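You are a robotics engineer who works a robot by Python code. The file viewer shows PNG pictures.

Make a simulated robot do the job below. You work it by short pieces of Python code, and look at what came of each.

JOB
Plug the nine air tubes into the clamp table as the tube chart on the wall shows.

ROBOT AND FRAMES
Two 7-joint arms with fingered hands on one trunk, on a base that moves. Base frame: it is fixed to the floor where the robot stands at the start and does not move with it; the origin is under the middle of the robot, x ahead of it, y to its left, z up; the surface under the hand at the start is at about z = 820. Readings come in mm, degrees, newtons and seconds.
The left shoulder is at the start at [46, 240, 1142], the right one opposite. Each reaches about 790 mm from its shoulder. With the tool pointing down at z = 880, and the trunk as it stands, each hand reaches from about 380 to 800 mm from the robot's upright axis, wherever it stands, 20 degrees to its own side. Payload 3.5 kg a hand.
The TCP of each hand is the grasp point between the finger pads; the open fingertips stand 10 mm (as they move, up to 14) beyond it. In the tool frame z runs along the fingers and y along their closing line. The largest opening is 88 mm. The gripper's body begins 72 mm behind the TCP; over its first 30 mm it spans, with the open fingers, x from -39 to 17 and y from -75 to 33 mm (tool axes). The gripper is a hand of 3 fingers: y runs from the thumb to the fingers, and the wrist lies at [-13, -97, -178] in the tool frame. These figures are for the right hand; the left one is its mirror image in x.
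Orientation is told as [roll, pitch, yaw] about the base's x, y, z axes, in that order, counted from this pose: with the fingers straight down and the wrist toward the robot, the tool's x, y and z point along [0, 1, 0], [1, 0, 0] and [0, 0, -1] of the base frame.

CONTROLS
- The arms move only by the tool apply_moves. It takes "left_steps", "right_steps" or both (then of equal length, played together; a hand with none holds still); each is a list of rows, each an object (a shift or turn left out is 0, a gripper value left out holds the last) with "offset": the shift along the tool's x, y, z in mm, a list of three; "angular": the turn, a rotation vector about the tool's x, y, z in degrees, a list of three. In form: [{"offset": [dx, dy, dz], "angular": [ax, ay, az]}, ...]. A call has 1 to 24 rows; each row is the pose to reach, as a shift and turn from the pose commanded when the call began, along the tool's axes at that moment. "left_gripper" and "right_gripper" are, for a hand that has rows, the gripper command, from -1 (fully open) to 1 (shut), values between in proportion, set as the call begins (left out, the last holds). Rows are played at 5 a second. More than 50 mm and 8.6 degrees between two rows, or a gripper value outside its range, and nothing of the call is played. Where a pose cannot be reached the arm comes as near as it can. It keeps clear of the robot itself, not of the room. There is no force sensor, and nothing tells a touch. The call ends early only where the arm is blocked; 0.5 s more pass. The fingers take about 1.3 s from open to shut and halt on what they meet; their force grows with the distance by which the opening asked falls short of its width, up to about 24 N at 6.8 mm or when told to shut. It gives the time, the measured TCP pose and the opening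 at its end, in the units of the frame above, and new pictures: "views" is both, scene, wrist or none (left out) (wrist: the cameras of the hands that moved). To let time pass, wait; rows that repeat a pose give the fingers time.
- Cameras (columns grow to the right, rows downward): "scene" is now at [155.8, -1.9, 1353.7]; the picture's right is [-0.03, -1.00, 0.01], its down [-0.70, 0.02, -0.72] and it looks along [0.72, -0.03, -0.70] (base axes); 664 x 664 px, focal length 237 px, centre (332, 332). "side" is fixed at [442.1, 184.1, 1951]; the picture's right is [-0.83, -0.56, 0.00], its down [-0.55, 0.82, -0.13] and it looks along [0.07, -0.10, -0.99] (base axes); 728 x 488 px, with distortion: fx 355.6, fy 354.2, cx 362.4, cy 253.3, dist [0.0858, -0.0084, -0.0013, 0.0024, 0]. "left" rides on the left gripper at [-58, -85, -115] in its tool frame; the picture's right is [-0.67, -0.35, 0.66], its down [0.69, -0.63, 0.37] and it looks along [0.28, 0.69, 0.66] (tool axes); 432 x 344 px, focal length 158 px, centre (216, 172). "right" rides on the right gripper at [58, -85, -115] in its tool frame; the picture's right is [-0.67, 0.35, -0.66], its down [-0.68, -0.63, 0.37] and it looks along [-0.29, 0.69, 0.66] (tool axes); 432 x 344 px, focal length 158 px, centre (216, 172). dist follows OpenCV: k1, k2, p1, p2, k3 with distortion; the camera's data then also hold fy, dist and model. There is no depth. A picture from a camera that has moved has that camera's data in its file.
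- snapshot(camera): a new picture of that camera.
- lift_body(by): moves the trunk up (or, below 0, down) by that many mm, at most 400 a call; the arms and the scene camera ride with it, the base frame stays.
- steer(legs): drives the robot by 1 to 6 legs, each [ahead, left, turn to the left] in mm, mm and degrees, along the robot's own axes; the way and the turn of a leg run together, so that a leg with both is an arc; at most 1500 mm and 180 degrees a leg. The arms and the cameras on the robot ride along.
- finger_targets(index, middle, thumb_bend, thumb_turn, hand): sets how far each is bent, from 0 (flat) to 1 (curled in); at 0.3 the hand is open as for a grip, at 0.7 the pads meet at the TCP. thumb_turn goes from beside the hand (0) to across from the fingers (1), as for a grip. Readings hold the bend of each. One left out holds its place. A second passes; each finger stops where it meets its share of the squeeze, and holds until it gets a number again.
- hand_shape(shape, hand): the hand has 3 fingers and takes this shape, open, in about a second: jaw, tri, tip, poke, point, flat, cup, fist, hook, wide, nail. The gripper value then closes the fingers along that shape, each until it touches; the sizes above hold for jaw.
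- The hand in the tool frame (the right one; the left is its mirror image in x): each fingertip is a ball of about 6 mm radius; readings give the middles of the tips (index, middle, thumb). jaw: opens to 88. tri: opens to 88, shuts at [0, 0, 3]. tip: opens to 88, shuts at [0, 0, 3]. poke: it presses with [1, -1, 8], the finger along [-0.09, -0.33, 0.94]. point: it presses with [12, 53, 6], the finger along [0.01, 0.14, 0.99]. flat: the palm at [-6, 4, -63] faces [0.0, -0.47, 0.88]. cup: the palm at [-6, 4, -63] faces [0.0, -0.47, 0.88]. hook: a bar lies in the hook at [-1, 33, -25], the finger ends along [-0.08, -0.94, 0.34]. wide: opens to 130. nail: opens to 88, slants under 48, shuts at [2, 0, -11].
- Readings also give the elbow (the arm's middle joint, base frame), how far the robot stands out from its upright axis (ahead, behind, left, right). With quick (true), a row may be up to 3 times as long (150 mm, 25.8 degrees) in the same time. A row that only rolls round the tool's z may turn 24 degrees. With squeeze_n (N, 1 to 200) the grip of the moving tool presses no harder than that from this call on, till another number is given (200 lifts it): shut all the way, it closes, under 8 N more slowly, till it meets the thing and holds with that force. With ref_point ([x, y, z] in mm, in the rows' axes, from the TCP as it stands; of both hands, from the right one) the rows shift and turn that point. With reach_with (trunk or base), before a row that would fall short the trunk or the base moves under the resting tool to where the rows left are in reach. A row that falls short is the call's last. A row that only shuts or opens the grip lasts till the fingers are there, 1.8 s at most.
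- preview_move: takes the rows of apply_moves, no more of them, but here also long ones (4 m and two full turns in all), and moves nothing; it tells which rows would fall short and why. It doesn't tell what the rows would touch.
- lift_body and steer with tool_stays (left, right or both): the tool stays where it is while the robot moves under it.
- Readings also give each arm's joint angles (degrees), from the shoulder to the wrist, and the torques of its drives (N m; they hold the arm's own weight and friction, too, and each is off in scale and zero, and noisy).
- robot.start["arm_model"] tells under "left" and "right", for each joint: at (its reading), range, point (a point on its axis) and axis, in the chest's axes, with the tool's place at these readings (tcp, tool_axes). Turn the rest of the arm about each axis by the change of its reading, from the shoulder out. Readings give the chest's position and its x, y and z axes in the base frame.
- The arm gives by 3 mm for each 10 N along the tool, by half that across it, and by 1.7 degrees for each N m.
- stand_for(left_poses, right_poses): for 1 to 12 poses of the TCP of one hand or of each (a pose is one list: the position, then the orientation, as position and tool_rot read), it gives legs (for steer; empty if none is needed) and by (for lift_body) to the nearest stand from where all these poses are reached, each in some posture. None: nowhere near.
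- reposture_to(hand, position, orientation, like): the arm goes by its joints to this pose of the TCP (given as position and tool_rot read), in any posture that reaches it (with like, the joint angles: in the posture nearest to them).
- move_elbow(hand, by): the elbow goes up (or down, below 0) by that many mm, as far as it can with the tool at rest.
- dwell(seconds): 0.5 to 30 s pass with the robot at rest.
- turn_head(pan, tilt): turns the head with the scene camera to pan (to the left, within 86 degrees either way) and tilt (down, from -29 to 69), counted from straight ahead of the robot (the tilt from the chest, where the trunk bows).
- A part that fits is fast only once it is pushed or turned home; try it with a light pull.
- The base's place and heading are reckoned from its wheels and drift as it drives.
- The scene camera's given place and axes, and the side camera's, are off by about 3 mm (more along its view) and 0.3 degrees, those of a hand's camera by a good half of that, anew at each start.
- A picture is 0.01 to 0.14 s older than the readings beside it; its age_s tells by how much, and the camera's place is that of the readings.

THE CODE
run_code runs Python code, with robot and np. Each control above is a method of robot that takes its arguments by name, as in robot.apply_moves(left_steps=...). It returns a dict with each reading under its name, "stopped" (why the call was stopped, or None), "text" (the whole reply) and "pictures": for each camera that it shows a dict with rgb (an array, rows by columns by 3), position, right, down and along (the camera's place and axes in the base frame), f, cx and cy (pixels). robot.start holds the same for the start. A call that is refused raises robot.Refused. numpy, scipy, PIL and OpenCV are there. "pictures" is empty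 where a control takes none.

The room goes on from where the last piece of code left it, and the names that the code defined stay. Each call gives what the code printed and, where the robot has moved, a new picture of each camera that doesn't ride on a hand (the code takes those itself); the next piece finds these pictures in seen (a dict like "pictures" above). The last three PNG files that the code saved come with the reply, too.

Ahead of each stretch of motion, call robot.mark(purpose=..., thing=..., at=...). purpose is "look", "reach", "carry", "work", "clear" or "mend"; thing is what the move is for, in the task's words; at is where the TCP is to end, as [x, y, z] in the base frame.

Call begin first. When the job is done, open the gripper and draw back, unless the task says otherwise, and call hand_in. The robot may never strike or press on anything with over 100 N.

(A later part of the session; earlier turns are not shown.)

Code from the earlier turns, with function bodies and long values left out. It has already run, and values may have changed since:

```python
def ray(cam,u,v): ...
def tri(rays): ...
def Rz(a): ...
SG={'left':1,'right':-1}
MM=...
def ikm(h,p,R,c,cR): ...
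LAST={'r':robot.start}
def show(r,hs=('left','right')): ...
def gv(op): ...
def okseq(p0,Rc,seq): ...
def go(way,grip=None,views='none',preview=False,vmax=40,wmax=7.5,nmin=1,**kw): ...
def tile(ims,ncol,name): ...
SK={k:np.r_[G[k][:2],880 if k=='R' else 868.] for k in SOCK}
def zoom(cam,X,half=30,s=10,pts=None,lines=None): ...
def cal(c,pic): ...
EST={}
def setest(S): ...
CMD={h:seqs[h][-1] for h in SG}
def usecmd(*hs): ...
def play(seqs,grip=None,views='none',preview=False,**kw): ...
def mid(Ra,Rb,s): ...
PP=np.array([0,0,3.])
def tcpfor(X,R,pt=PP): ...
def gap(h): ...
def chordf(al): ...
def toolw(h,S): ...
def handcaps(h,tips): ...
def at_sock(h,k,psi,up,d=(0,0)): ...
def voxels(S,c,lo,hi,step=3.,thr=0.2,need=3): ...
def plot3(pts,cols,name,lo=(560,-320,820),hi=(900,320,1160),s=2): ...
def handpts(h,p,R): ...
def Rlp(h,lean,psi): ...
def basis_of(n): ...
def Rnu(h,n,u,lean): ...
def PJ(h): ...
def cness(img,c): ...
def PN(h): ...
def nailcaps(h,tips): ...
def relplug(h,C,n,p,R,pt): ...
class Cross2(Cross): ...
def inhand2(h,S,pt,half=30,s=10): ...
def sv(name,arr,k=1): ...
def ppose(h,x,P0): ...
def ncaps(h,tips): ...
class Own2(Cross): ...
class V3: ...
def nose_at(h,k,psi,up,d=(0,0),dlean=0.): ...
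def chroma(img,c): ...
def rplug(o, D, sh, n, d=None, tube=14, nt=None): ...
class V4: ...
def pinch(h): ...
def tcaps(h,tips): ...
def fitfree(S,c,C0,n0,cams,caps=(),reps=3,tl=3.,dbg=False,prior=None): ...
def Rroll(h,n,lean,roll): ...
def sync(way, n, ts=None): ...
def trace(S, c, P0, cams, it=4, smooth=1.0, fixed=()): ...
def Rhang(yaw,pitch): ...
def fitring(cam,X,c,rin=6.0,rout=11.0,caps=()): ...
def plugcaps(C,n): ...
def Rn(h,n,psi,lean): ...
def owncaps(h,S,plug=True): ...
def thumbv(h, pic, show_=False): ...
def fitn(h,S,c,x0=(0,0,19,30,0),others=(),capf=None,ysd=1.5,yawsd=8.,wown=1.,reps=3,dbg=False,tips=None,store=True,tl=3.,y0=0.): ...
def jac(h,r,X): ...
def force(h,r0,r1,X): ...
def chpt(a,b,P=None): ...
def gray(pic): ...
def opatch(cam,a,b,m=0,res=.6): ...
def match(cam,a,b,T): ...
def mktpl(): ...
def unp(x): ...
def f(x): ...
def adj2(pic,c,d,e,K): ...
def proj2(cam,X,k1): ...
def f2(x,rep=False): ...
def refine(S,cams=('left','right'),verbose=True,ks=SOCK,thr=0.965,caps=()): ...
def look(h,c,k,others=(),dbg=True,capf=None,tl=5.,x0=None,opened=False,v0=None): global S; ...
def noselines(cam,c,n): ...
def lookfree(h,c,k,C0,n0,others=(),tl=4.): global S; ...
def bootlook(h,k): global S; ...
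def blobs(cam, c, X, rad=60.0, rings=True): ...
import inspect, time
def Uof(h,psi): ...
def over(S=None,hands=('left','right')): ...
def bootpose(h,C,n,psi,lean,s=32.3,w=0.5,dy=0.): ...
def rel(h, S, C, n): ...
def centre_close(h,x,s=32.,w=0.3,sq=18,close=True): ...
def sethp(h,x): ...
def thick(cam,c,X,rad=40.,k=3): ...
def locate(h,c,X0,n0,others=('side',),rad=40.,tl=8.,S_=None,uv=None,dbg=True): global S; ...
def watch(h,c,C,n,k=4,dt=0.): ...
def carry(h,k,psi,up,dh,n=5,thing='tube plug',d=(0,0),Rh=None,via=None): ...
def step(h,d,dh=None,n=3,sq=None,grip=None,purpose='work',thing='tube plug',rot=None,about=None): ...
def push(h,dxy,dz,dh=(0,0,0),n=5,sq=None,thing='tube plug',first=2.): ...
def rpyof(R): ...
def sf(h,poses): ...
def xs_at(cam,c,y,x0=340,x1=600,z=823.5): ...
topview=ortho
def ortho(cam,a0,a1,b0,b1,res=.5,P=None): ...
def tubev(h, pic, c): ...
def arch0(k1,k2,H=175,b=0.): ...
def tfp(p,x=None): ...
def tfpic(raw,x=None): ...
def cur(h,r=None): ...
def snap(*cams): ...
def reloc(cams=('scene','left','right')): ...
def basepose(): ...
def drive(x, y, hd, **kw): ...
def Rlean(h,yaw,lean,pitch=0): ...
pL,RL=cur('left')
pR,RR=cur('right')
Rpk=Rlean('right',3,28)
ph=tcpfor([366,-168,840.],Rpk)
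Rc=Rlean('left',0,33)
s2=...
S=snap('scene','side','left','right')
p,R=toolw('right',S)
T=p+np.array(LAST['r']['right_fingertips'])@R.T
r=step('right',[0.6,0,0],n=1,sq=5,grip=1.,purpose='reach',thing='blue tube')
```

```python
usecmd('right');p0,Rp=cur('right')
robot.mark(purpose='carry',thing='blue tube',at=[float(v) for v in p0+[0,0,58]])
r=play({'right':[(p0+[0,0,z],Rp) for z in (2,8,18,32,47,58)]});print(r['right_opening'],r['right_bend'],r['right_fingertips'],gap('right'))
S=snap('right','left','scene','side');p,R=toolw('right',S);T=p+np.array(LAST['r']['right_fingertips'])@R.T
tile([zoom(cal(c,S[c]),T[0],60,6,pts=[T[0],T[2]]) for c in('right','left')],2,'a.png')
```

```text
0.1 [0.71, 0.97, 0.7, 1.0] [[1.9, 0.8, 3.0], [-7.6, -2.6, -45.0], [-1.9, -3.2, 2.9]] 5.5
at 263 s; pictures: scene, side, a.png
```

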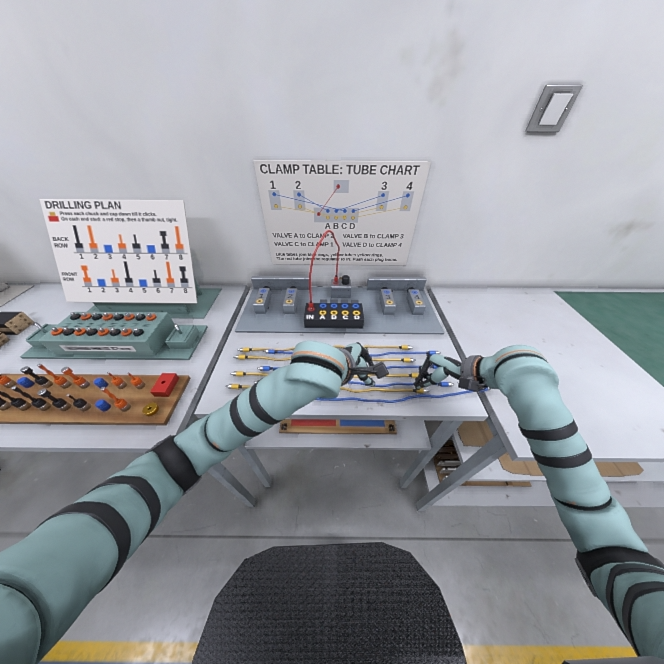

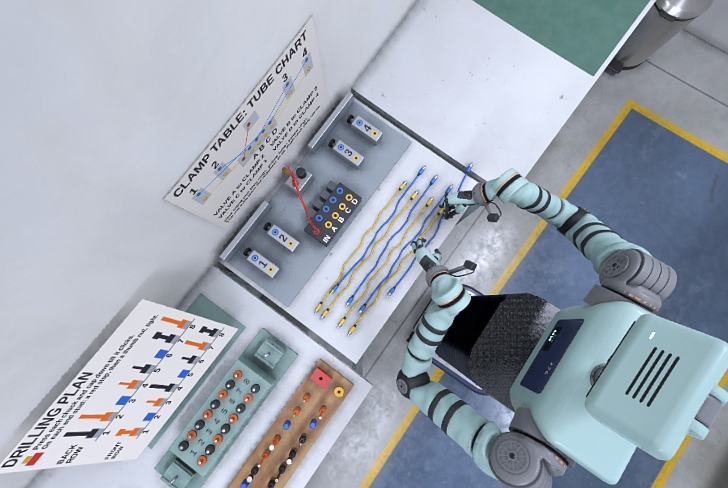

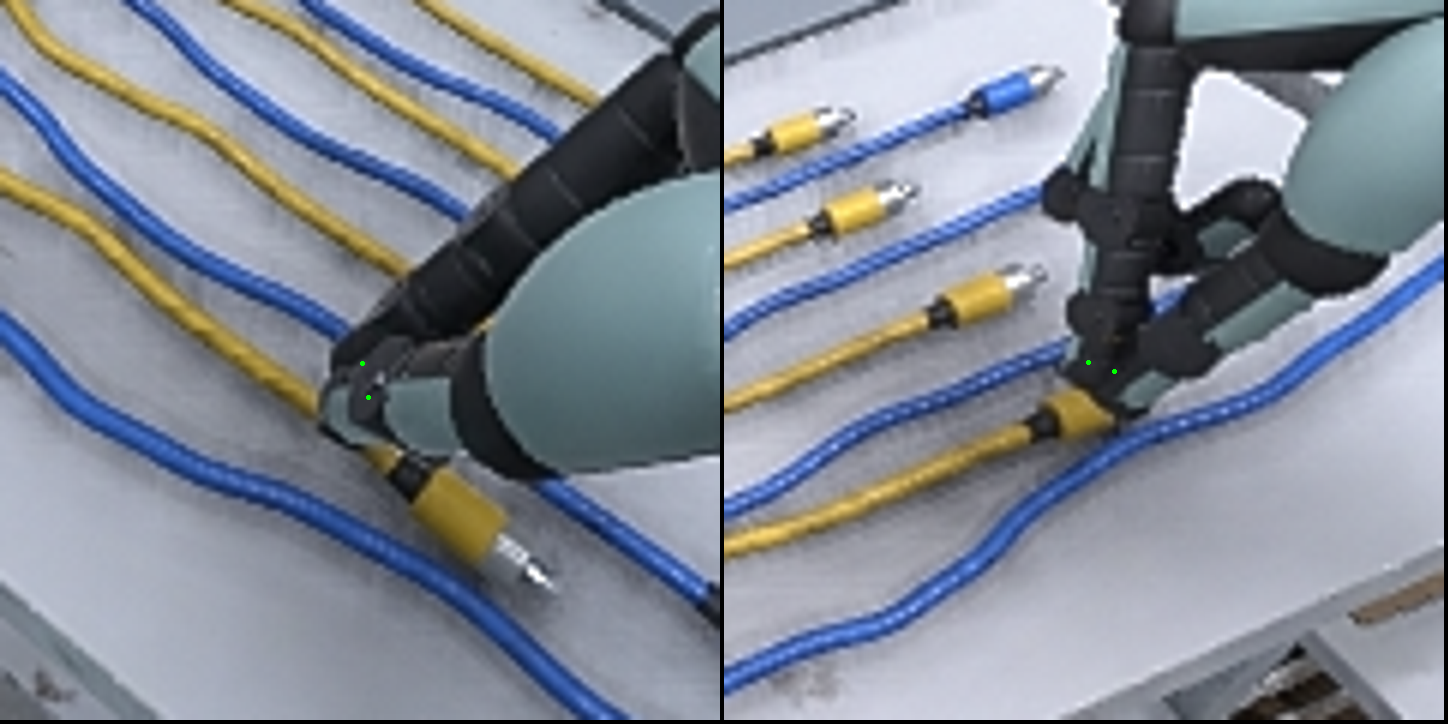

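```python
cam=cal('left',S['left'])
for y in (-125,-115,-105,-95,-85): print(y,xs_at(cam,'b',y,340,400),xs_at(cam,'y',y,350,410),xs_at(cal('right',S['right']),'b',y,340,400))
robot.mark(purpose='reach',thing='blue tube',at=[361.,-105.,815.])
r=robot.hand_shape(shape='nail',hand='left');LAST['r']=r;EST.clear();usecmd('left','right')
pL,RL=cur('left');pR,RR=cur('right');Rp=Rhang(-2,0);xt=xs_at(cam,'b',-105,340,400)[0]
X=np.array([xt-1,-105,831.5]);ph=X-Rp@PN('left');Rr=Rlp('right',40,28);pw=np.array([400,-300,965.])
s2=sync({'left':[(pL+[0,-12,-12],mid(RL,Rp,.25)),(ph+[0,6,45],mid(RL,Rp,.9)),(ph,Rp)],'right':[(pR+[8,-60,30],mid(RR,Rr,.35)),(pw+[-3,12,-8],mid(RR,Rr,.9)),(pw,Rr)]},10,[0,.3,.7,1])
print(all(okseq(*cur(h),s2[h]) for h in s2),play(s2,preview=True)['text'][:300]);r=play(s2,grip={'right':gv(26),'left':gv(16)});show(r);r_free=r
```

```text
-125 [360.9] [390.4] [362.6]
-115 [359.3] [390.7] [361.1]
-105 [359.5] [391.6] [361.1]
-95 [361.4] [392.8] [362.9]
-85 [362.6] [394.5] [364.1]
True every row is in reach
left fingertips at the last pose, as now bent (base frame): [[408.0, -105.0, 819.0], [356.0, -95.0, 860.0], [309.0, -102.0, 820.0]]
right fingertips at the last pose, as now bent (base frame): [[401.0, -296.0, 965.0], [380.0, -328.0, 985.0], [395.0, -295.0, 962.0]]
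t 268.0 stopped None chest [-76.5, 46.0, 1144.1]
left [359.0, -104.1, 819.8] [0.1, -0.2, -1.7] open 17.1 tips [[-1.6, 13.0, -11.0], [7.7, -2.9, -40.6], [-2.2, -15.0, -12.0]] elb [221.4, 198.2, 986.4] q [68.1, -1.4, -67.1, 79.6, 53.6, -112.3, 119.3]
right [399.2, -299.2, 965.0] [50.2, -0.2, -28.2] open 25.1 tips [[0.1, 19.1, 3.4], [-7.0, -2.9, -38.7], [-0.1, -19.3, 1.8]] elb [16.8, -364.9, 898.9] q [11.7, 33.6, 25.9, 120.7, 80.1, -88.5, 76.6]
at 268 s; pictures: scene, side
```

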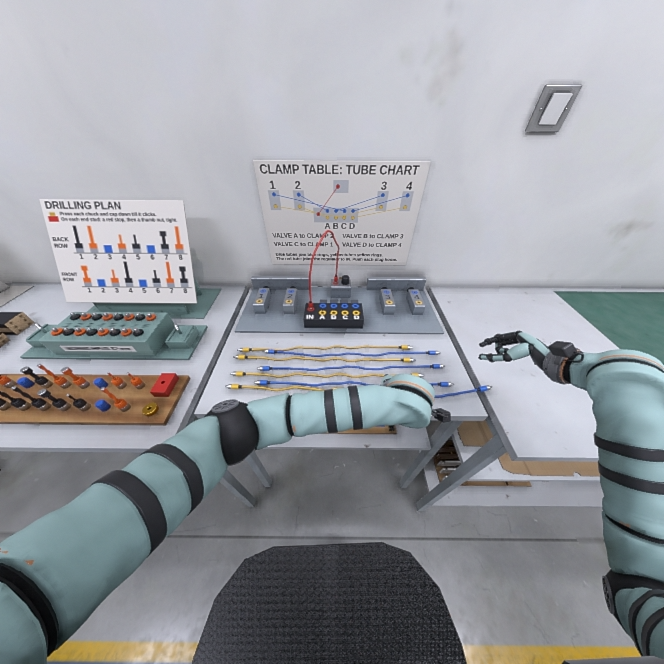

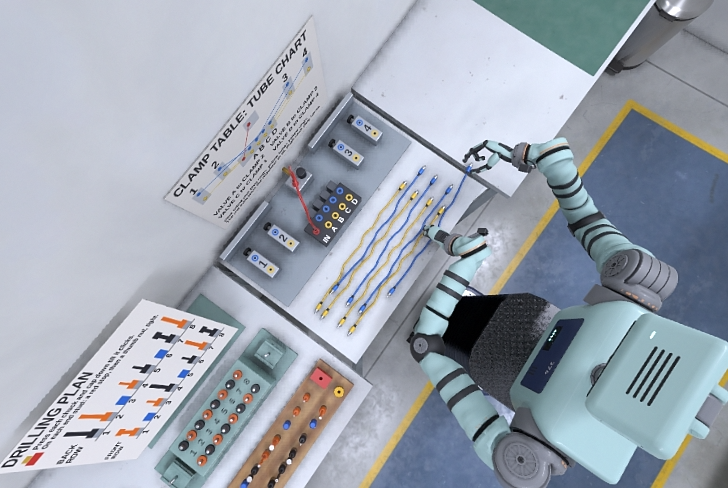

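```python
def nailcheck(h,c,y,x0):
    global S
    S=snap(h);refine(S,[h],verbose=False);cam=cal(h,S[h]);p,R=toolw(h,S);T=p+np.array(LAST['r'][h+'_fingertips'])@R.T;print('tips',T[0].round(1),T[2].round(1),'track',(p-CMD[h][0]).round(1))
    for dy in (0,-7,-14,-22): print(y+dy*SG[h],'b',xs_at(cam,'b',y+dy*SG[h],x0-35,x0+45),'y',xs_at(cam,'y',y+dy*SG[h],x0-35,x0+45))
    tile([zoom(cam,(T[0]+T[2])/2,45,7,pts=[T[0],T[2],[x0,y,823.5]])],1,'a.png')
nailcheck('left','b',-105,xt)
```

```text
tips [ 372.4 -105.1  831. ] [ 344.4 -104.9  831.9] track [-0.   0.4 -0.4]
-105 b [361.2] y []
-112 b [360.5, 403.9] y [392.9]
-119 b [361.4, 404.2] y [393.0]
-127 b [362.6] y [393.2]
at 268 s; pictures: a.png
```

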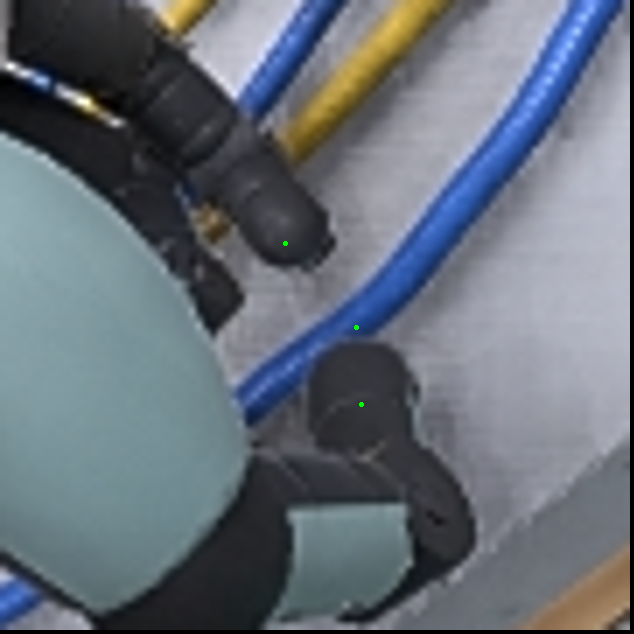

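```python
def scoop(h,dx=0.,dz=-5.3,thing='tube',up=110):
    r=step(h,[dx,0,dz],n=2,purpose='reach',thing=thing)
    r=step(h,[0,0,0],n=1,sq=5,grip=1.,purpose='reach',thing=thing)
    usecmd(h);p0,Rp=cur(h);robot.mark(purpose='carry',thing=thing,at=[float(v) for v in p0+[0,0,up]])
    r=play({h:[(p0+[3*z/110,0,z],Rp) for z in (0,0,4,12,22,38,60,85,103,110) if z<=up]});print(r[h+'_opening'],r[h+'_fingertips'],gap(h),r[h+'_elbow']);return r
r=scoop('left',1.,thing='blue tube')
S=snap('left');p,R=toolw('left',S);T=p+np.array(LAST['r']['left_fingertips'])@R.T
tile([zoom(cal('left',S['left']),T[0],45,7,pts=[T[0],T[2]])],2,'a.png')
```

```text
t 268.6 None pos [361.2, -103.3, 815.1] cmd [ 360.6 -103.5  815. ] F [-1.1  1.   2.9] gap 28.9 [[-1.9, 13.9, -11.1], [7.2, -3.1, -39.0], [-2.2, -15.0, -12.0]]
t 270.2 None pos [359.6, -102.7, 815.8] cmd [ 360.6 -103.5  815. ] F [-1.3  1.7  4.6] gap 16.2 [[-3.8, 6.2, -9.3], [8.1, -2.9, -40.2], [-1.8, -9.8, -10.7]]
0.2 [[-4.0, 5.1, -9.9], [7.4, -1.6, -47.7], [-1.8, -9.8, -10.7]] 15.1 [243.8, 192.6, 1035.4]
at 273 s; pictures: scene, side, a.png
```

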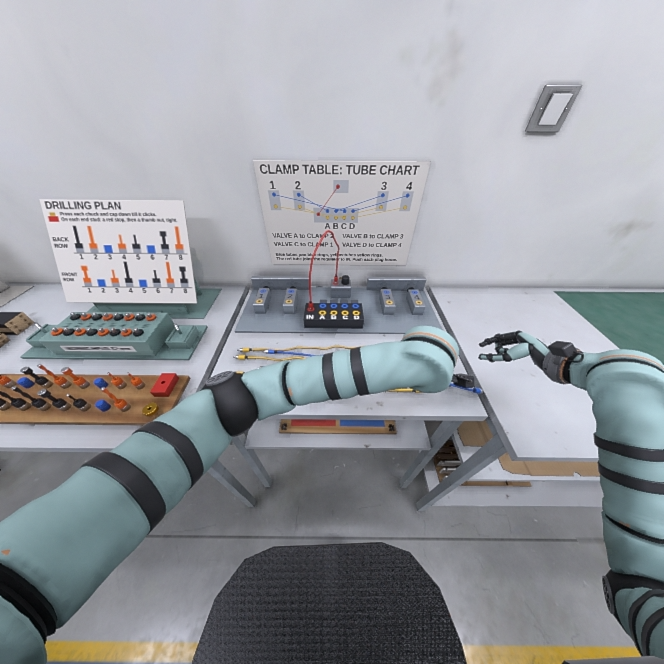

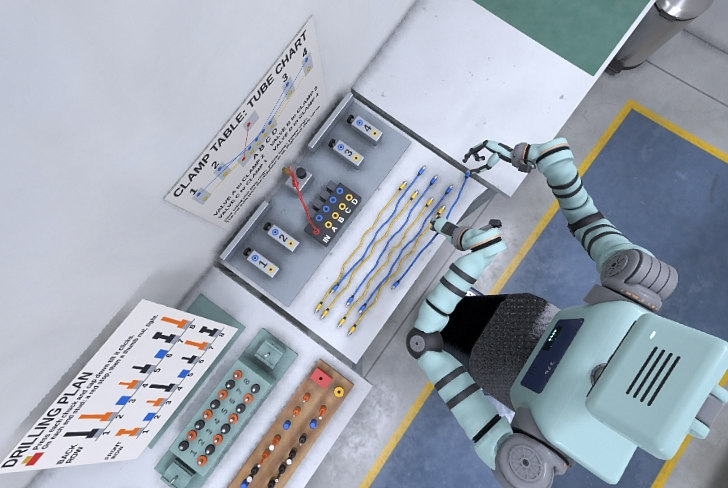

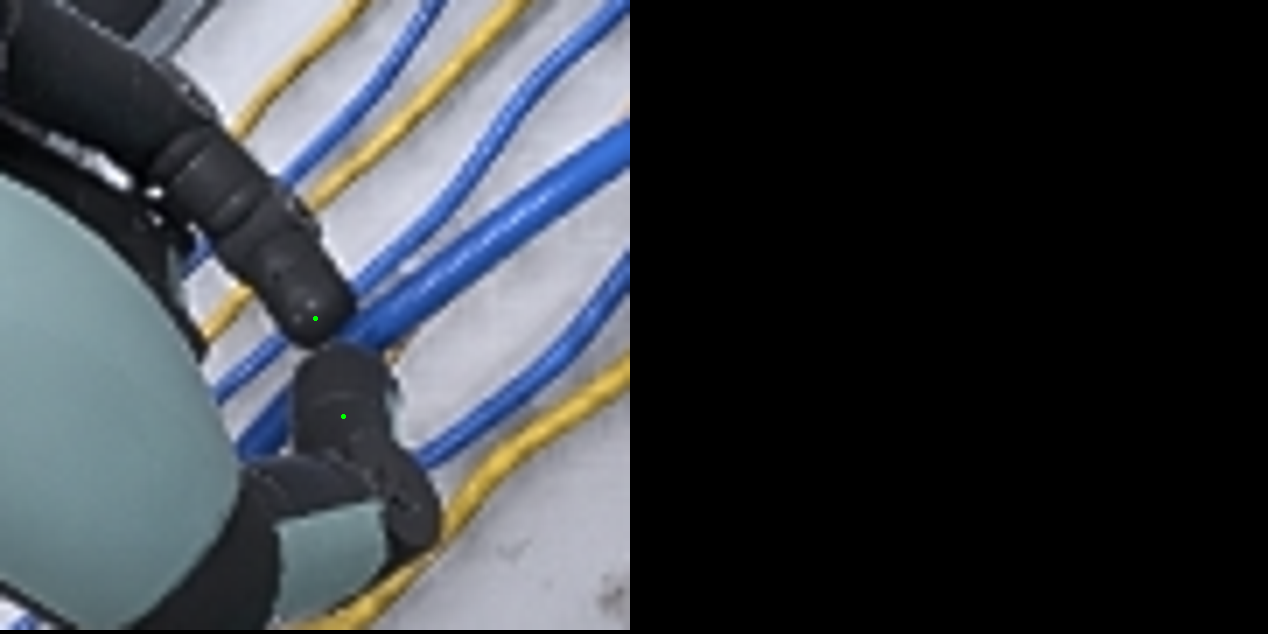

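```python
def chestat(x,y,hd):
    cR=Rz(hd)@np.array(LAST['r']['chest axes']).T;return np.array([x,y,0])+Rz(hd)@[18,0,1143.5],cR
def reach(h,P,R,stand,pt=None):
    c,cR=chestat(*stand);p=np.array(P,float)-R@(pt if pt is not None else PP);q,e,pts=ikm(h,p,R,c,cR)
    lo,hi=MM[h]['rng'].T;return round(float(e),1),int(np.linalg.norm(p+R@[13*SG[h],-97,-178]-pts[1])),int(np.minimum(q-lo,hi-q).min())
for st in((35,140,12),(40,170,8)):
    print(st)
    for P_ in([690,150,1105],[745,95,1070],[690,80,1105],[760,185,1065],[655,150,1105]):
        print(' hang',P_,[(yw,pt,reach('left',P_,Rhang(yw,pt),st,PN('left'))) for yw in(0,-20) for pt in(10,25)])
    for k,ps in(('Ab',35),('Ab',50),('2b',50),('2b',65),('2y',60),('1b',50),('1y',50),('Cb',35)):
        print(' ins',k,ps,reach('right',SK[k]+[0,0,25],Rlp('right',40,ps),st),reach('right',SK[k]+[0,0,25],Rlp('right',48,ps),st))
```

```text
(35, 140, 12)
 hang [690, 150, 1105] [(0, 10, (0.0, 557, 29)), (0, 25, (0.0, 522, 32)), (-20, 10, (0.0, 554, 33)), (-20, 25, (0.0, 516, 39))]
 hang [745, 95, 1070] [(0, 10, (40.2, 625, 2)), (0, 25, (3.7, 592, 4)), (-20, 10, (29.8, 619, 3)), (-20, 25, (0.0, 583, 19))]
 hang [690, 80, 1105] [(0, 10, (0.0, 587, 12)), (0, 25, (0.0, 555, 21)), (-20, 10, (0.0, 580, 20)), (-20, 25, (0.0, 542, 29))]
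 hang [760, 185, 1065] [(0, 10, (17.1, 605, 2)), (0, 25, (0.0, 571, 27)), (-20, 10, (15.6, 605, 5)), (-20, 25, (0.0, 570, 32))]
 hang [655, 150, 1105] [(0, 10, (0.0, 526, 35)), (0, 25, (0.0, 492, 34)), (-20, 10, (0.0, 522, 39)), (-20, 25, (0.0, 484, 42))]
 ins Ab 35 (0.0, 408, 35) (0.0, 412, 35)
 ins Ab 50 (0.0, 407, 24) (0.0, 414, 24)
 ins 2b 50 (0.0, 519, 19) (0.0, 529, 20)
 ins 2b 65 (0.0, 540, 12) (0.0, 550, 13)
 ins 2y 60 (0.0, 486, 12) (0.0, 496, 12)
 ins 1b 50 (0.0, 570, 13) (0.0, 580, 14)
 ins 1y 50 (0.0, 528, 11) (0.0, 538, 11)
 ins Cb 35 (0.0, 400, 38) (0.0, 402, 38)
(40, 170, 8)
 hang [690, 150, 1105] [(0, 10, (0.0, 549, 31)), (0, 25, (0.0, 516, 32)), (-20, 10, (0.0, 544, 36)), (-20, 25, (0.0, 506, 40))]
 hang [745, 95, 1070] [(0, 10, (33.5, 618, 2)), (0, 25, (0.0, 587, 13)), (-20, 10, (21.2, 610, 3)), (-20, 25, (0.0, 575, 24))]
 hang [690, 80, 1105] [(0, 10, (0.0, 583, 15)), (0, 25, (0.0, 551, 22)), (-20, 10, (0.0, 573, 23)), (-20, 25, (0.0, 536, 30))]
 hang [760, 185, 1065] [(0, 10, (4.3, 593, 6)), (0, 25, (0.0, 560, 29)), (-20, 10, (2.6, 592, 13)), (-20, 25, (0.0, 556, 36))]
 hang [655, 150, 1105] [(0, 10, (0.0, 519, 36)), (0, 25, (0.0, 486, 33)), (-20, 10, (0.0, 512, 41)), (-20, 25, (0.0, 474, 43))]
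 ins Ab 35 (0.0, 414, 37) (0.0, 418, 37)
 ins Ab 50 (0.0, 411, 26) (0.0, 418, 25)
 ins 2b 50 (0.0, 519, 20) (0.0, 528, 20)
 ins 2b 65 (0.0, 538, 13) (0.0, 548, 13)
 ins 2y 60 (0.0, 484, 13) (0.0, 493, 12)
 ins 1b 50 (0.0, 566, 13) (0.0, 577, 14)
 ins 1y 50 (0.0, 522, 11) (0.0, 532, 11)
 ins Cb 35 (0.0, 411, 41) (0.0, 412, 41)
at 273 s; pictures: none, as the robot has not moved
```

```python
usecmd('left','right');pL,RL=cur('left')
def hangpose(P,yaw,pitch=28,lean=0): R=Rlean('left',yaw,lean,pitch);return np.array(P,float)-R@PN('left'),R
way={'left':[hangpose([372,-95,1015],-3,10),hangpose([400,-60,1085],-6,22),hangpose([440,-15,1105],-10,28)]}
print(go(way,preview=True,vmax=28)['text'][:200])
robot.mark(purpose='carry',thing='blue tube',at=[690.,150.,1105.])
r=go(way,vmax=28);show(r,['left']);print(gap('left'))
```

```text
every row is in reach
left fingertips at the last pose, as now bent (base frame): [[444.0, -18.0, 1107.0], [422.0, -3.0, 1138.0], [432.0, -14.0, 1102.0]]
t 275.5 stopped None chest [-74.6, 48.0, 1142.4]
left [445.6, -13.4, 1096.0] [0.4, -28.2, -10.3] open 0.2 tips [[-4.0, 5.1, -9.9], [7.4, -1.6, -47.7], [-1.8, -9.8, -10.7]] elb [284.4, 305.6, 1133.7] q [89.9, 27.0, -57.1, 107.8, 62.0, -115.6, 113.0]
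15.1
at 276 s; pictures: scene, side
```

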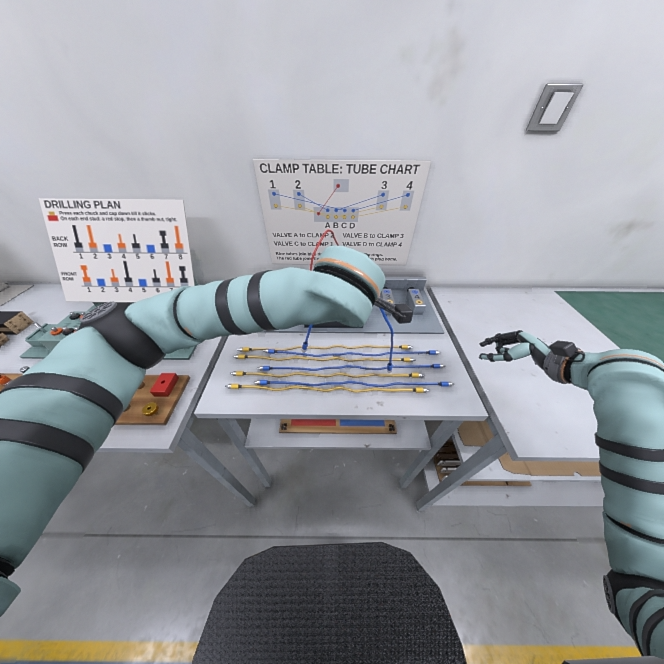

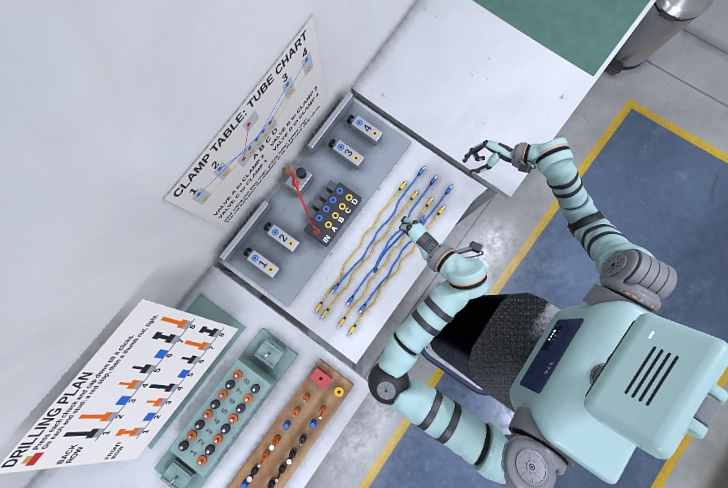

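```python
r=drive(40,150,6);show(r)
```

```text
None 279.0 [37.3, 147.3, 6.6]
t 279.0 stopped None chest [56.6, 149.3, 1142.3]
left [580.9, 143.8, 1094.3] [0.2, -28.0, -3.9] open 0.2 tips [[-4.0, 5.1, -9.9], [7.4, -1.6, -47.7], [-1.8, -9.8, -10.7]] elb [383.7, 445.9, 1135.2] q [89.9, 26.9, -57.0, 107.7, 62.3, -115.8, 113.2]
right [563.8, -145.6, 964.7] [49.9, 0.0, -22.0] open 25.1 tips [[0.1, 19.1, 3.4], [-7.0, -2.9, -38.7], [-0.1, -19.3, 1.8]] elb [186.2, -252.1, 894.7] q [11.7, 33.8, 26.0, 120.8, 80.2, -88.6, 76.8]
at 280 s; pictures: scene, side
```

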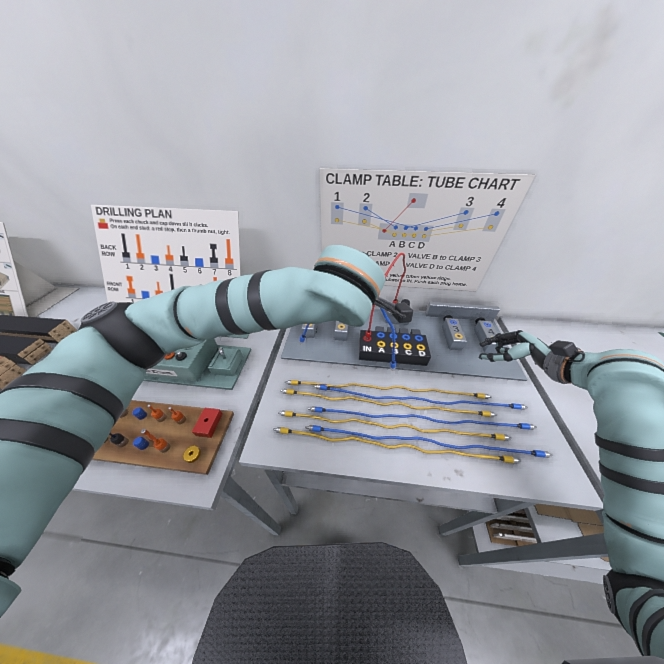

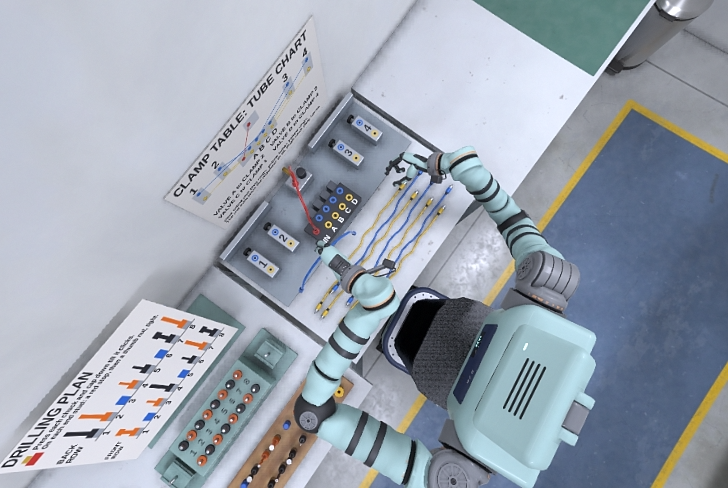

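```python
reloc();S=over();print(gap('left'),cur('left')[0],cur('right')[0])
for c in S: print(c,thick(cal(c,S[c]),'b',cur('left')[0]+[0,-120,-200],70),thick(cal(c,S[c]),'b',cur('left')[0]+[0,110,-160],70))
```

```text
TF [ 1.4 -0.5 -0.1] {'scene': 10, 'left': 36, 'right': 51} rms px 0.31
15.1 [ 582.6  143.5 1094.3] [ 564.8 -145.8  964.7]
scene [(393.5, 335.5, 3.4, 450.2, 613.1), (405.5, 336.8, 3.0, 518.8, 613.2), (395.2, 366.8, 2.7, 586.2, 615.7)] [(303.5, 339.5, 2.7, 560.8, 577.6), (306.8, 330.2, 1.7, 884.9, 576.8)]
side [(357.2, 233.5, 2.4, 933.6, 1082.1), (350.2, 232.5, 1.7, 1347.3, 1082.2), (344.5, 235.8, 1.7, 1347.5, 1081.7)] [(302.8, 289.8, 2.5, 899.3, 1032.7), (305.5, 280.5, 1.9, 1170.6, 1032.5), (313.5, 266.8, 1.9, 1200.1, 1030.6)]
left [(361.2, 199.2, 3.7, 365.5, 294.8), (431.8, 242.2, 3.7, 475.0, 301.0), (406.8, 225.8, 3.3, 479.1, 300.9)] [(252.2, 317.8, 4.3, 321.7, 304.7), (244.5, 309.5, 2.6, 511.3, 304.2), (224.5, 285.2, 2.5, 482.6, 299.3)]
right [(84.5, 250.8, 6.0, 230.7, 288.7), (26.5, 218.2, 3.8, 416.0, 281.2), (36.2, 224.2, 3.6, 428.0, 283.5)] []
at 281 s; pictures: b.png
```

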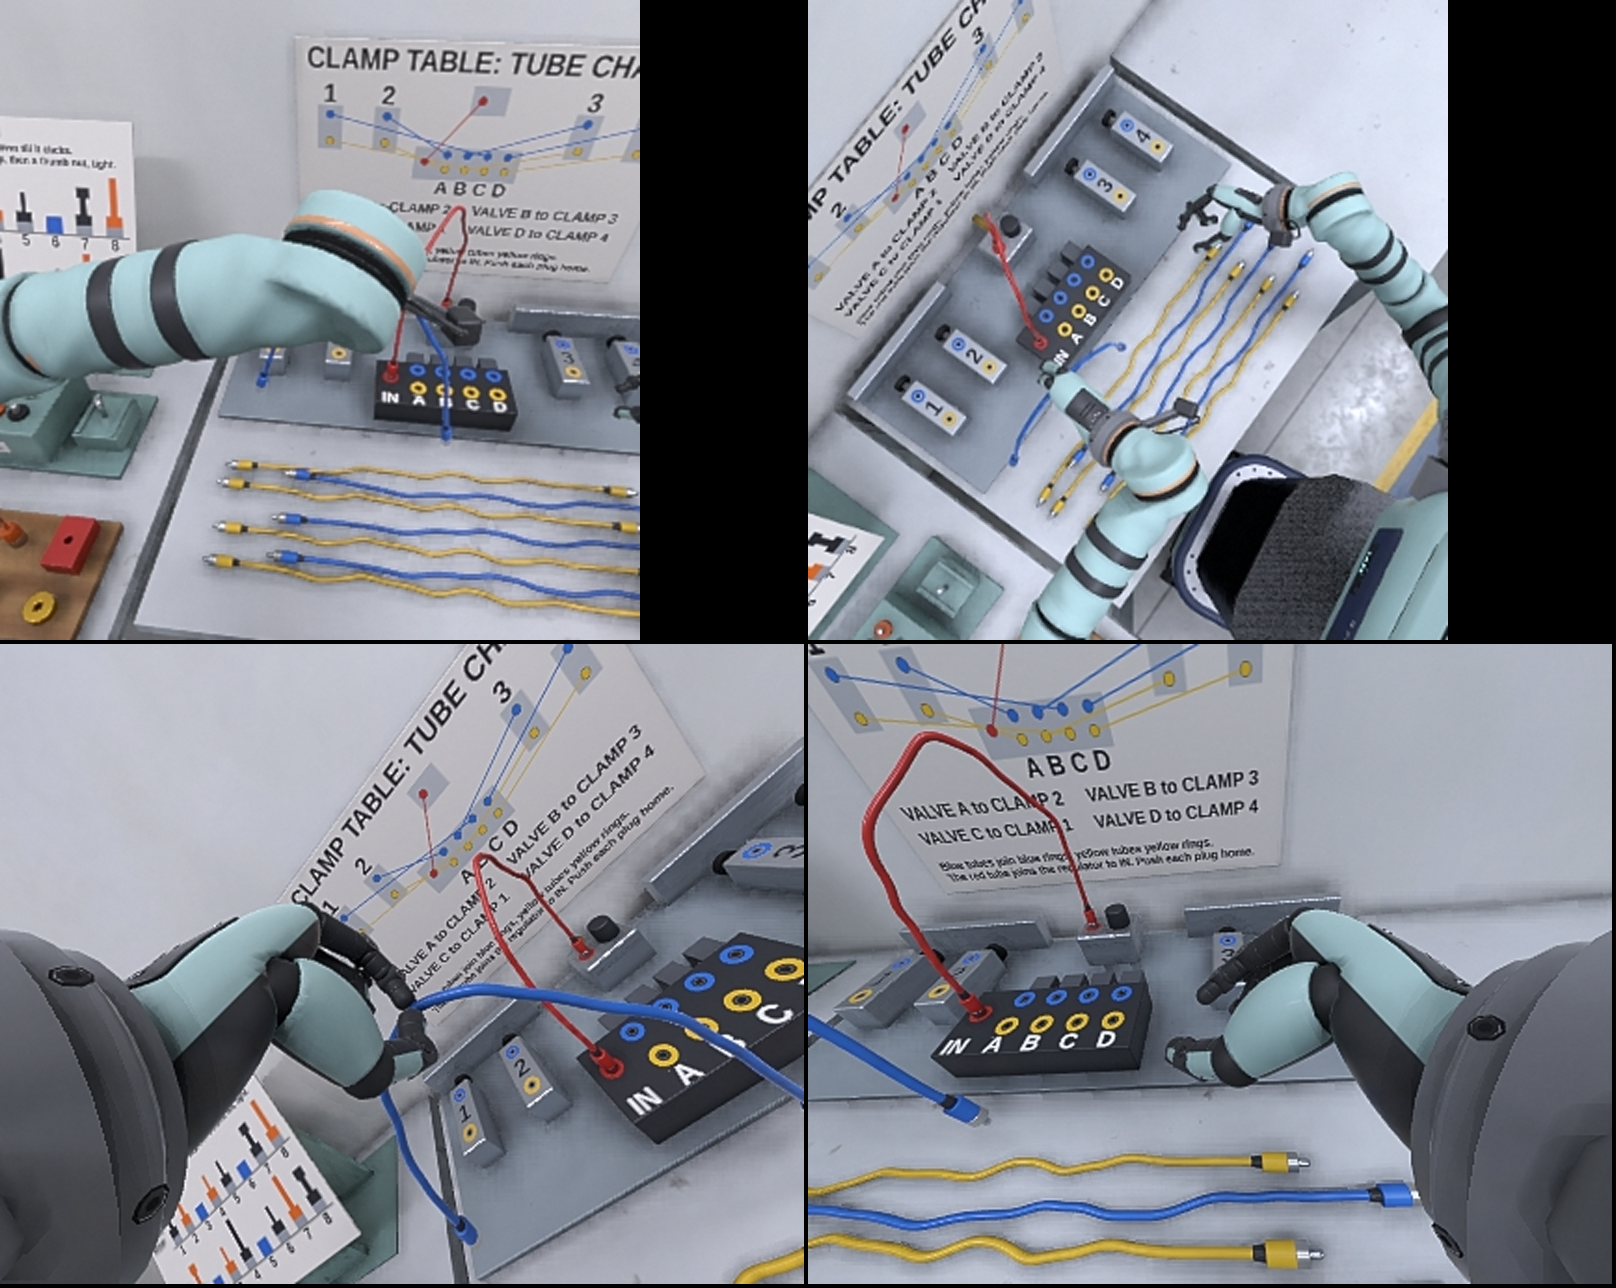

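```python
refine(S,['left','right','scene'],verbose=False)
def triplug(S,c,uv,n0):
    X,e=tri([ray(cal(k,S[k]),*v) for k,v in uv.items()]);print('tri',X.round(1),np.round(e,1));return fitfree(S,c,X,n0,list(uv),tl=6)
CR,nR,i1=triplug(S,'b',{'scene':(395.2,366.8),'side':(357.2,233.5),'right':(84.5,250.8)},[-.15,-.1,-1])
CL,nL,i2=triplug(S,'b',{'scene':(303.5,339.5),'side':(302.8,289.8),'left':(252.2,317.8)},[0,.3,-1])
tile(i1+i2,3,'a.png');pL,RL=toolw('left',S);H=pL+RL@PN('left');print(H,CR-H,CL-H)
```

```text
tri [563.3  31.  885.4] [0.6 0.4 0.4]
centre [563.42  31.88 887.78] dir [ 0.02 -0.18 -0.98] nose [564.07  26.96 860.63] sd [0.04 0.05 0.06 0.17 0.13] rms 0.049 ['scene', 'side', 'right']
tri [593.2 260.5 929.8] [2.  1.1 2.9]
centre [592.72 260.35 932.44] dir [ 0.09  0.3  -0.95] nose [595.15 268.61 906.22] sd [0.08 0.09 0.14 0.16 0.18] rms 0.061 ['scene', 'side', 'left']
[ 572.8  141.2 1104.7] [  -9.4 -109.3 -216.9] [  19.9  119.2 -172.2]
at 281 s; pictures: a.png
```

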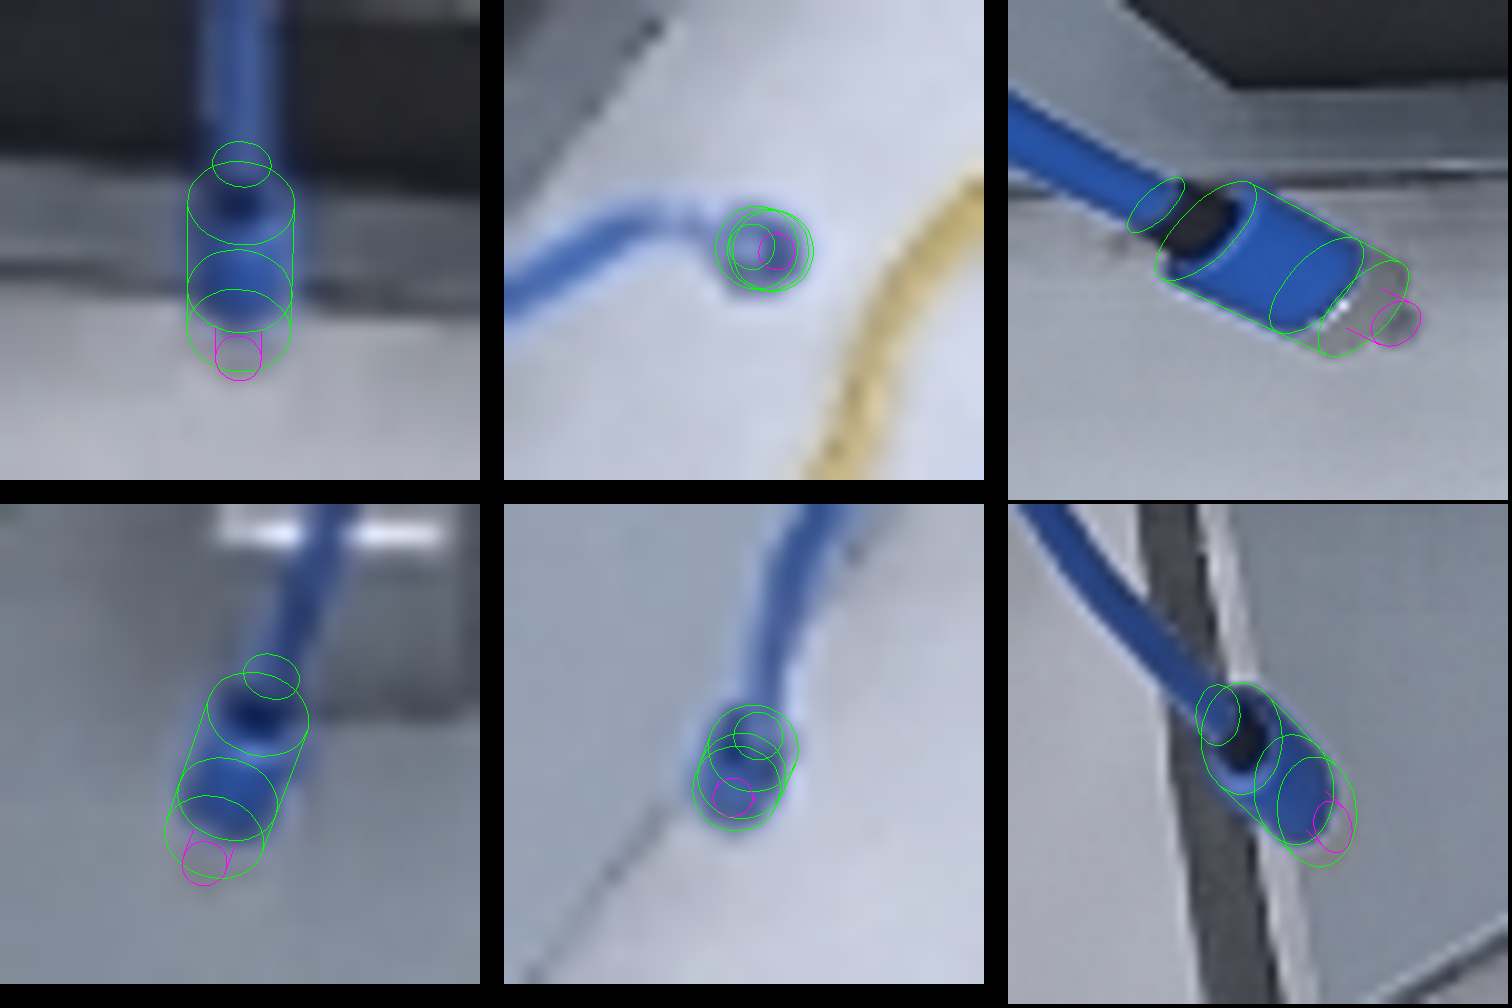

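```python
usecmd('left','right');pL,RL=cur('left');pR,RR=cur('right')
H1=np.array([682,146,1126.]);C0=H1+(CR-H);n0=nR
p,R,W=bootpose('right',C0,n0,35,38,s=18,w=32)
way={'left':[(pL+(H1-H)*.4+[0,0,10],RL),(pL+H1-H,RL)],'right':[((pR+p)/2+[0,-10,5],mid(RR,R,.6)),(p,R)]}
sq=sync(way,10,[0,.45,1]);print(play(sq,preview=True)['text'][:200])
robot.mark(purpose='carry',thing='blue tube to valve A',at=[float(v) for v in pL+H1-H])
r=play(sq,grip={'right':gv(26)});show(r);r_free=r
```

```text
every row is in reach
left fingertips at the last pose, as now bent (base frame): [[687.0, 143.0, 1128.0], [664.0, 156.0, 1159.0], [675.0, 146.0, 1123.0]]
right fingertips at the last pose, as now ben
t 283.0 stopped None chest [55.7, 148.9, 1142.6]
left [688.4, 147.0, 1116.8] [0.1, -28.0, -3.9] open 0.2 tips [[-4.0, 5.1, -9.9], [7.4, -1.6, -47.7], [-1.8, -9.8, -10.7]] elb [388.0, 418.4, 1153.2] q [94.8, 23.4, -56.0, 80.5, 53.4, -89.9, 90.5]
right [650.4, 9.9, 915.7] [44.5, -7.0, -34.8] open 25.1 tips [[0.1, 19.1, 3.4], [-7.0, -2.9, -38.7], [-0.1, -19.3, 1.8]] elb [251.7, -119.8, 867.2] q [26.9, 12.2, -1.3, 112.4, 24.6, -82.9, 90.8]
at 283 s; pictures: scene, side
```

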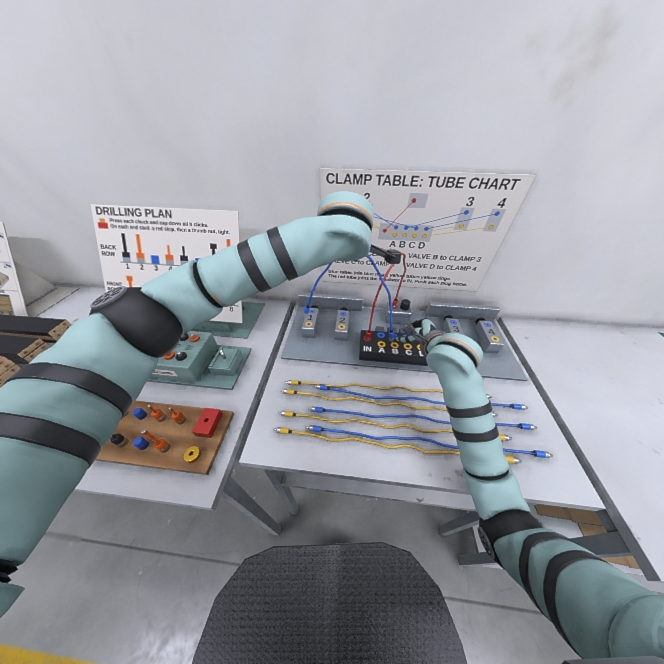

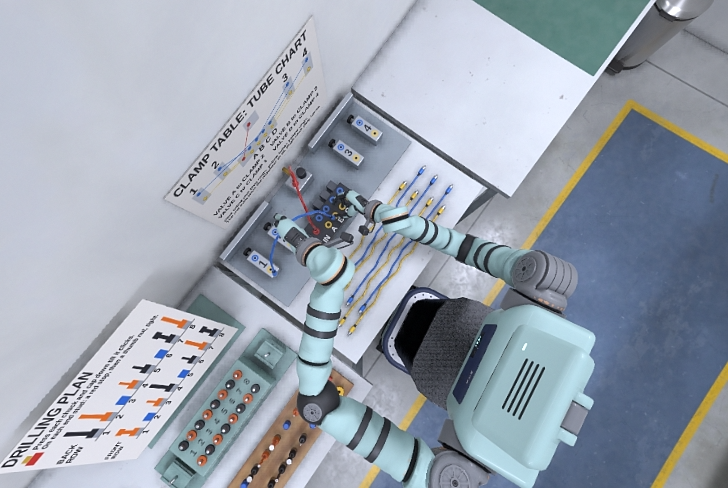

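```python
def locate(h,c,X0,n0,others=('side',),rad=22.,tl=8.,X=None,dbg=False):
    global S
    S=snap(h,*others);refine(S,[q for q in S if q!='side'],caps=owncaps(h,S,False)+plugcaps(np.array(X0),np.array(n0)),thr=.955,verbose=False)
    cam=cal(h,S[h])
    if X is None:
        bs=thick(cam,c,X0,rad);b=bs[0];o,d=ray(cam,b[0],b[1]);X=o+d*b[4]
    p,R=toolw(h,S);caps=[(p+R@A,p+R@B,rr) for A,B,rr in tcaps(h,LAST['r'][h+'_fingertips'])]
    C,n,ims=fitfree(S,c,X,n0,[h],caps,tl=tl,reps=3)
    if others: C,n,ims=fitfree(S,c,C,n,[h]+list(others),caps,tl=tl,dbg=dbg)
    ims.append(zoom(cam,C,83,3));tile(ims,4,'a.png');return C,n,rel(h,S,C,n)
C,n,x=locate('right','b',C0,n0);print(C0)
```

```text
centre [665.08  35.96 910.24] dir [-0.02 -0.19 -0.98] nose [664.6   30.8  883.13] sd [0.26 0.03 0.28 0.11 0.26] rms 0.053 ['right']
centre [669.49  35.84 905.4 ] dir [-0.08 -0.2  -0.98] nose [667.38  30.27 878.45] sd [0.18 0.03 0.2  0.12 0.25] rms 0.063 ['right', 'side']
w,y,s,lean,yaw [31.9 -1.3 20.  33.4 -3.8]
[672.6  36.7 909.1]
at 285 s; pictures: none, as the robot has not moved
```

```python
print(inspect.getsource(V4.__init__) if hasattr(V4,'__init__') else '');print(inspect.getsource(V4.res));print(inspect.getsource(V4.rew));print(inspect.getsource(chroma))
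p,R=toolw('right',S);caps=[(p+R@A,p+R@B,rr) for A,B,rr in tcaps('right',LAST['r']['right_fingertips'])]
C,n,ims=fitfree(S,'b',C,n,['right','side'],caps,tl=8,dbg=True);tile(ims,2,'a.png')
```

```text
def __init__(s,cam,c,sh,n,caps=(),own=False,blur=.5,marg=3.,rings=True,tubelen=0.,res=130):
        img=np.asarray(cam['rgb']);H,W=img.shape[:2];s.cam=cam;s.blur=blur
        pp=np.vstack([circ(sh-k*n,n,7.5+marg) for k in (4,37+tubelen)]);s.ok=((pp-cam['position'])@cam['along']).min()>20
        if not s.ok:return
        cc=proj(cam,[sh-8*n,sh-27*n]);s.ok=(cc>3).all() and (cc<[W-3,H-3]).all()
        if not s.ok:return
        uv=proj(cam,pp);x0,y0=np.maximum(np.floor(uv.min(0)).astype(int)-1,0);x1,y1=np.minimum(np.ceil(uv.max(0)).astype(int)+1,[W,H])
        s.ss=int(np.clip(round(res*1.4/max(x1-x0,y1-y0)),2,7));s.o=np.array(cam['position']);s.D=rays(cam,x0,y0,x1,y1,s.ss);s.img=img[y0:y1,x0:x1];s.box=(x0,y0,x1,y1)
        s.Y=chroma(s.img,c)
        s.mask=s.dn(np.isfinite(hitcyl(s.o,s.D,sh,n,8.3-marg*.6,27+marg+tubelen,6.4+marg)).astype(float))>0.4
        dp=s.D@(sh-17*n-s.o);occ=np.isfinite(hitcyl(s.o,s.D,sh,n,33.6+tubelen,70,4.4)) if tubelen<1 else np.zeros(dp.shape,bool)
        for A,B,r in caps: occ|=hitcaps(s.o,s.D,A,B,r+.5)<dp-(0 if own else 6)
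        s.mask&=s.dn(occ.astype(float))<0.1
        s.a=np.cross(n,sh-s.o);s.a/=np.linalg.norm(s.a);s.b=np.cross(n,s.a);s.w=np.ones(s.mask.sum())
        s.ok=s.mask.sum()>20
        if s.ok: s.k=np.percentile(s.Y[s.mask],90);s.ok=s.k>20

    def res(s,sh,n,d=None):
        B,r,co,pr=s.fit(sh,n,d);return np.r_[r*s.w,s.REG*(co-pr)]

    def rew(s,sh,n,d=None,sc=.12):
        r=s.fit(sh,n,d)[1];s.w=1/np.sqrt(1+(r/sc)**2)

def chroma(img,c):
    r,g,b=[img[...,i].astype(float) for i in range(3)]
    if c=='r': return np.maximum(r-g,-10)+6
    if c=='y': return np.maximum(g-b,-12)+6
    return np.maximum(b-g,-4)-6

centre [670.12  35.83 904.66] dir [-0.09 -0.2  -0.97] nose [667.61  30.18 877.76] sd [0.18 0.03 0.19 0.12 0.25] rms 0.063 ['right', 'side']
at 285 s; pictures: a.png
```

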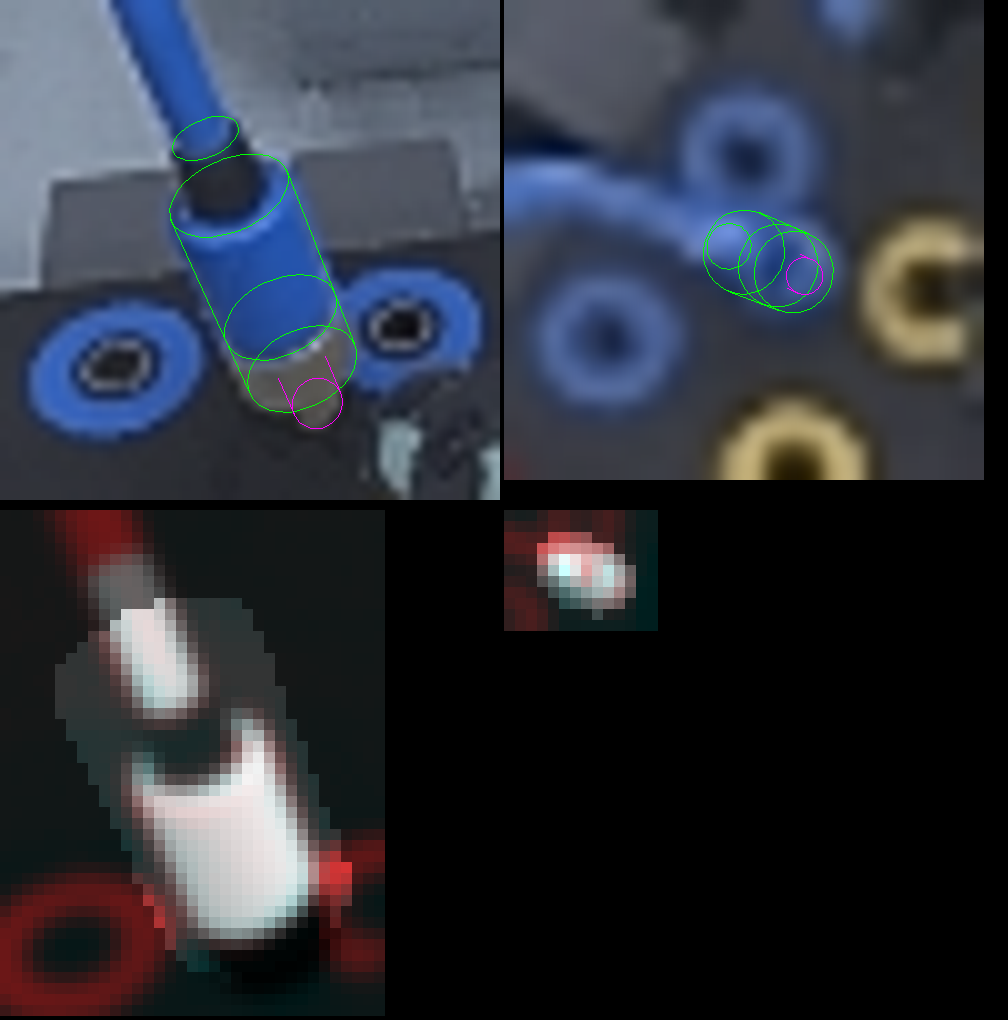

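```python
def approach(h,c,k,C,n,psi,lean=38,s=18,others=('side',),thing='tube plug',via=None):
    global r_free
    setest({h:S[h]});pR,RR=cur(h);p,R,W=bootpose(h,C,n,psi,lean,s=s,w=0.)
    way={h:list(via or [])+[(p-13*W,mid(RR,R,.9)),(p,R)]}
    robot.mark(purpose='reach',thing=thing,at=[float(v) for v in p])
    r=go(way,vmax=16);r_free=r;print('elbow',r[h+'_elbow'])
    C,n=lookfree(h,c,k,C,n,others=others,tl=8.);return C,n,rel(h,S,C,n)
C,n,x=approach('right','b','Ab',np.array([671,35.8,903.8]),n,35,thing='blue tube plug')
```

```text
elbow [288.5, -104.0, 882.1]
right rings ['2b', '2y', '4b', 'Ab', 'Ay'] chart 22 e [-2.2   0.66 -0.12  0.    0.04 -0.07] rms 0.04
centre [671.46  34.84 904.65] dir [-0.09 -0.2  -0.98] nose [669.1   29.3  877.72] sd [0.22 0.07 0.24 0.13 0.51] rms 0.074 ['right', 'side']
nose-socket [-21.11 -25.4    8.97] top [-17.98 -18.05  44.68] pinch [-18.69 -17.85  36.15] track [0.45 0.91 0.41] thumb v 219.0
w,y,s,lean,yaw [-1.6  1.1 17.9 38.3 -0.2]
at 286 s; pictures: scene, side, a.png
```

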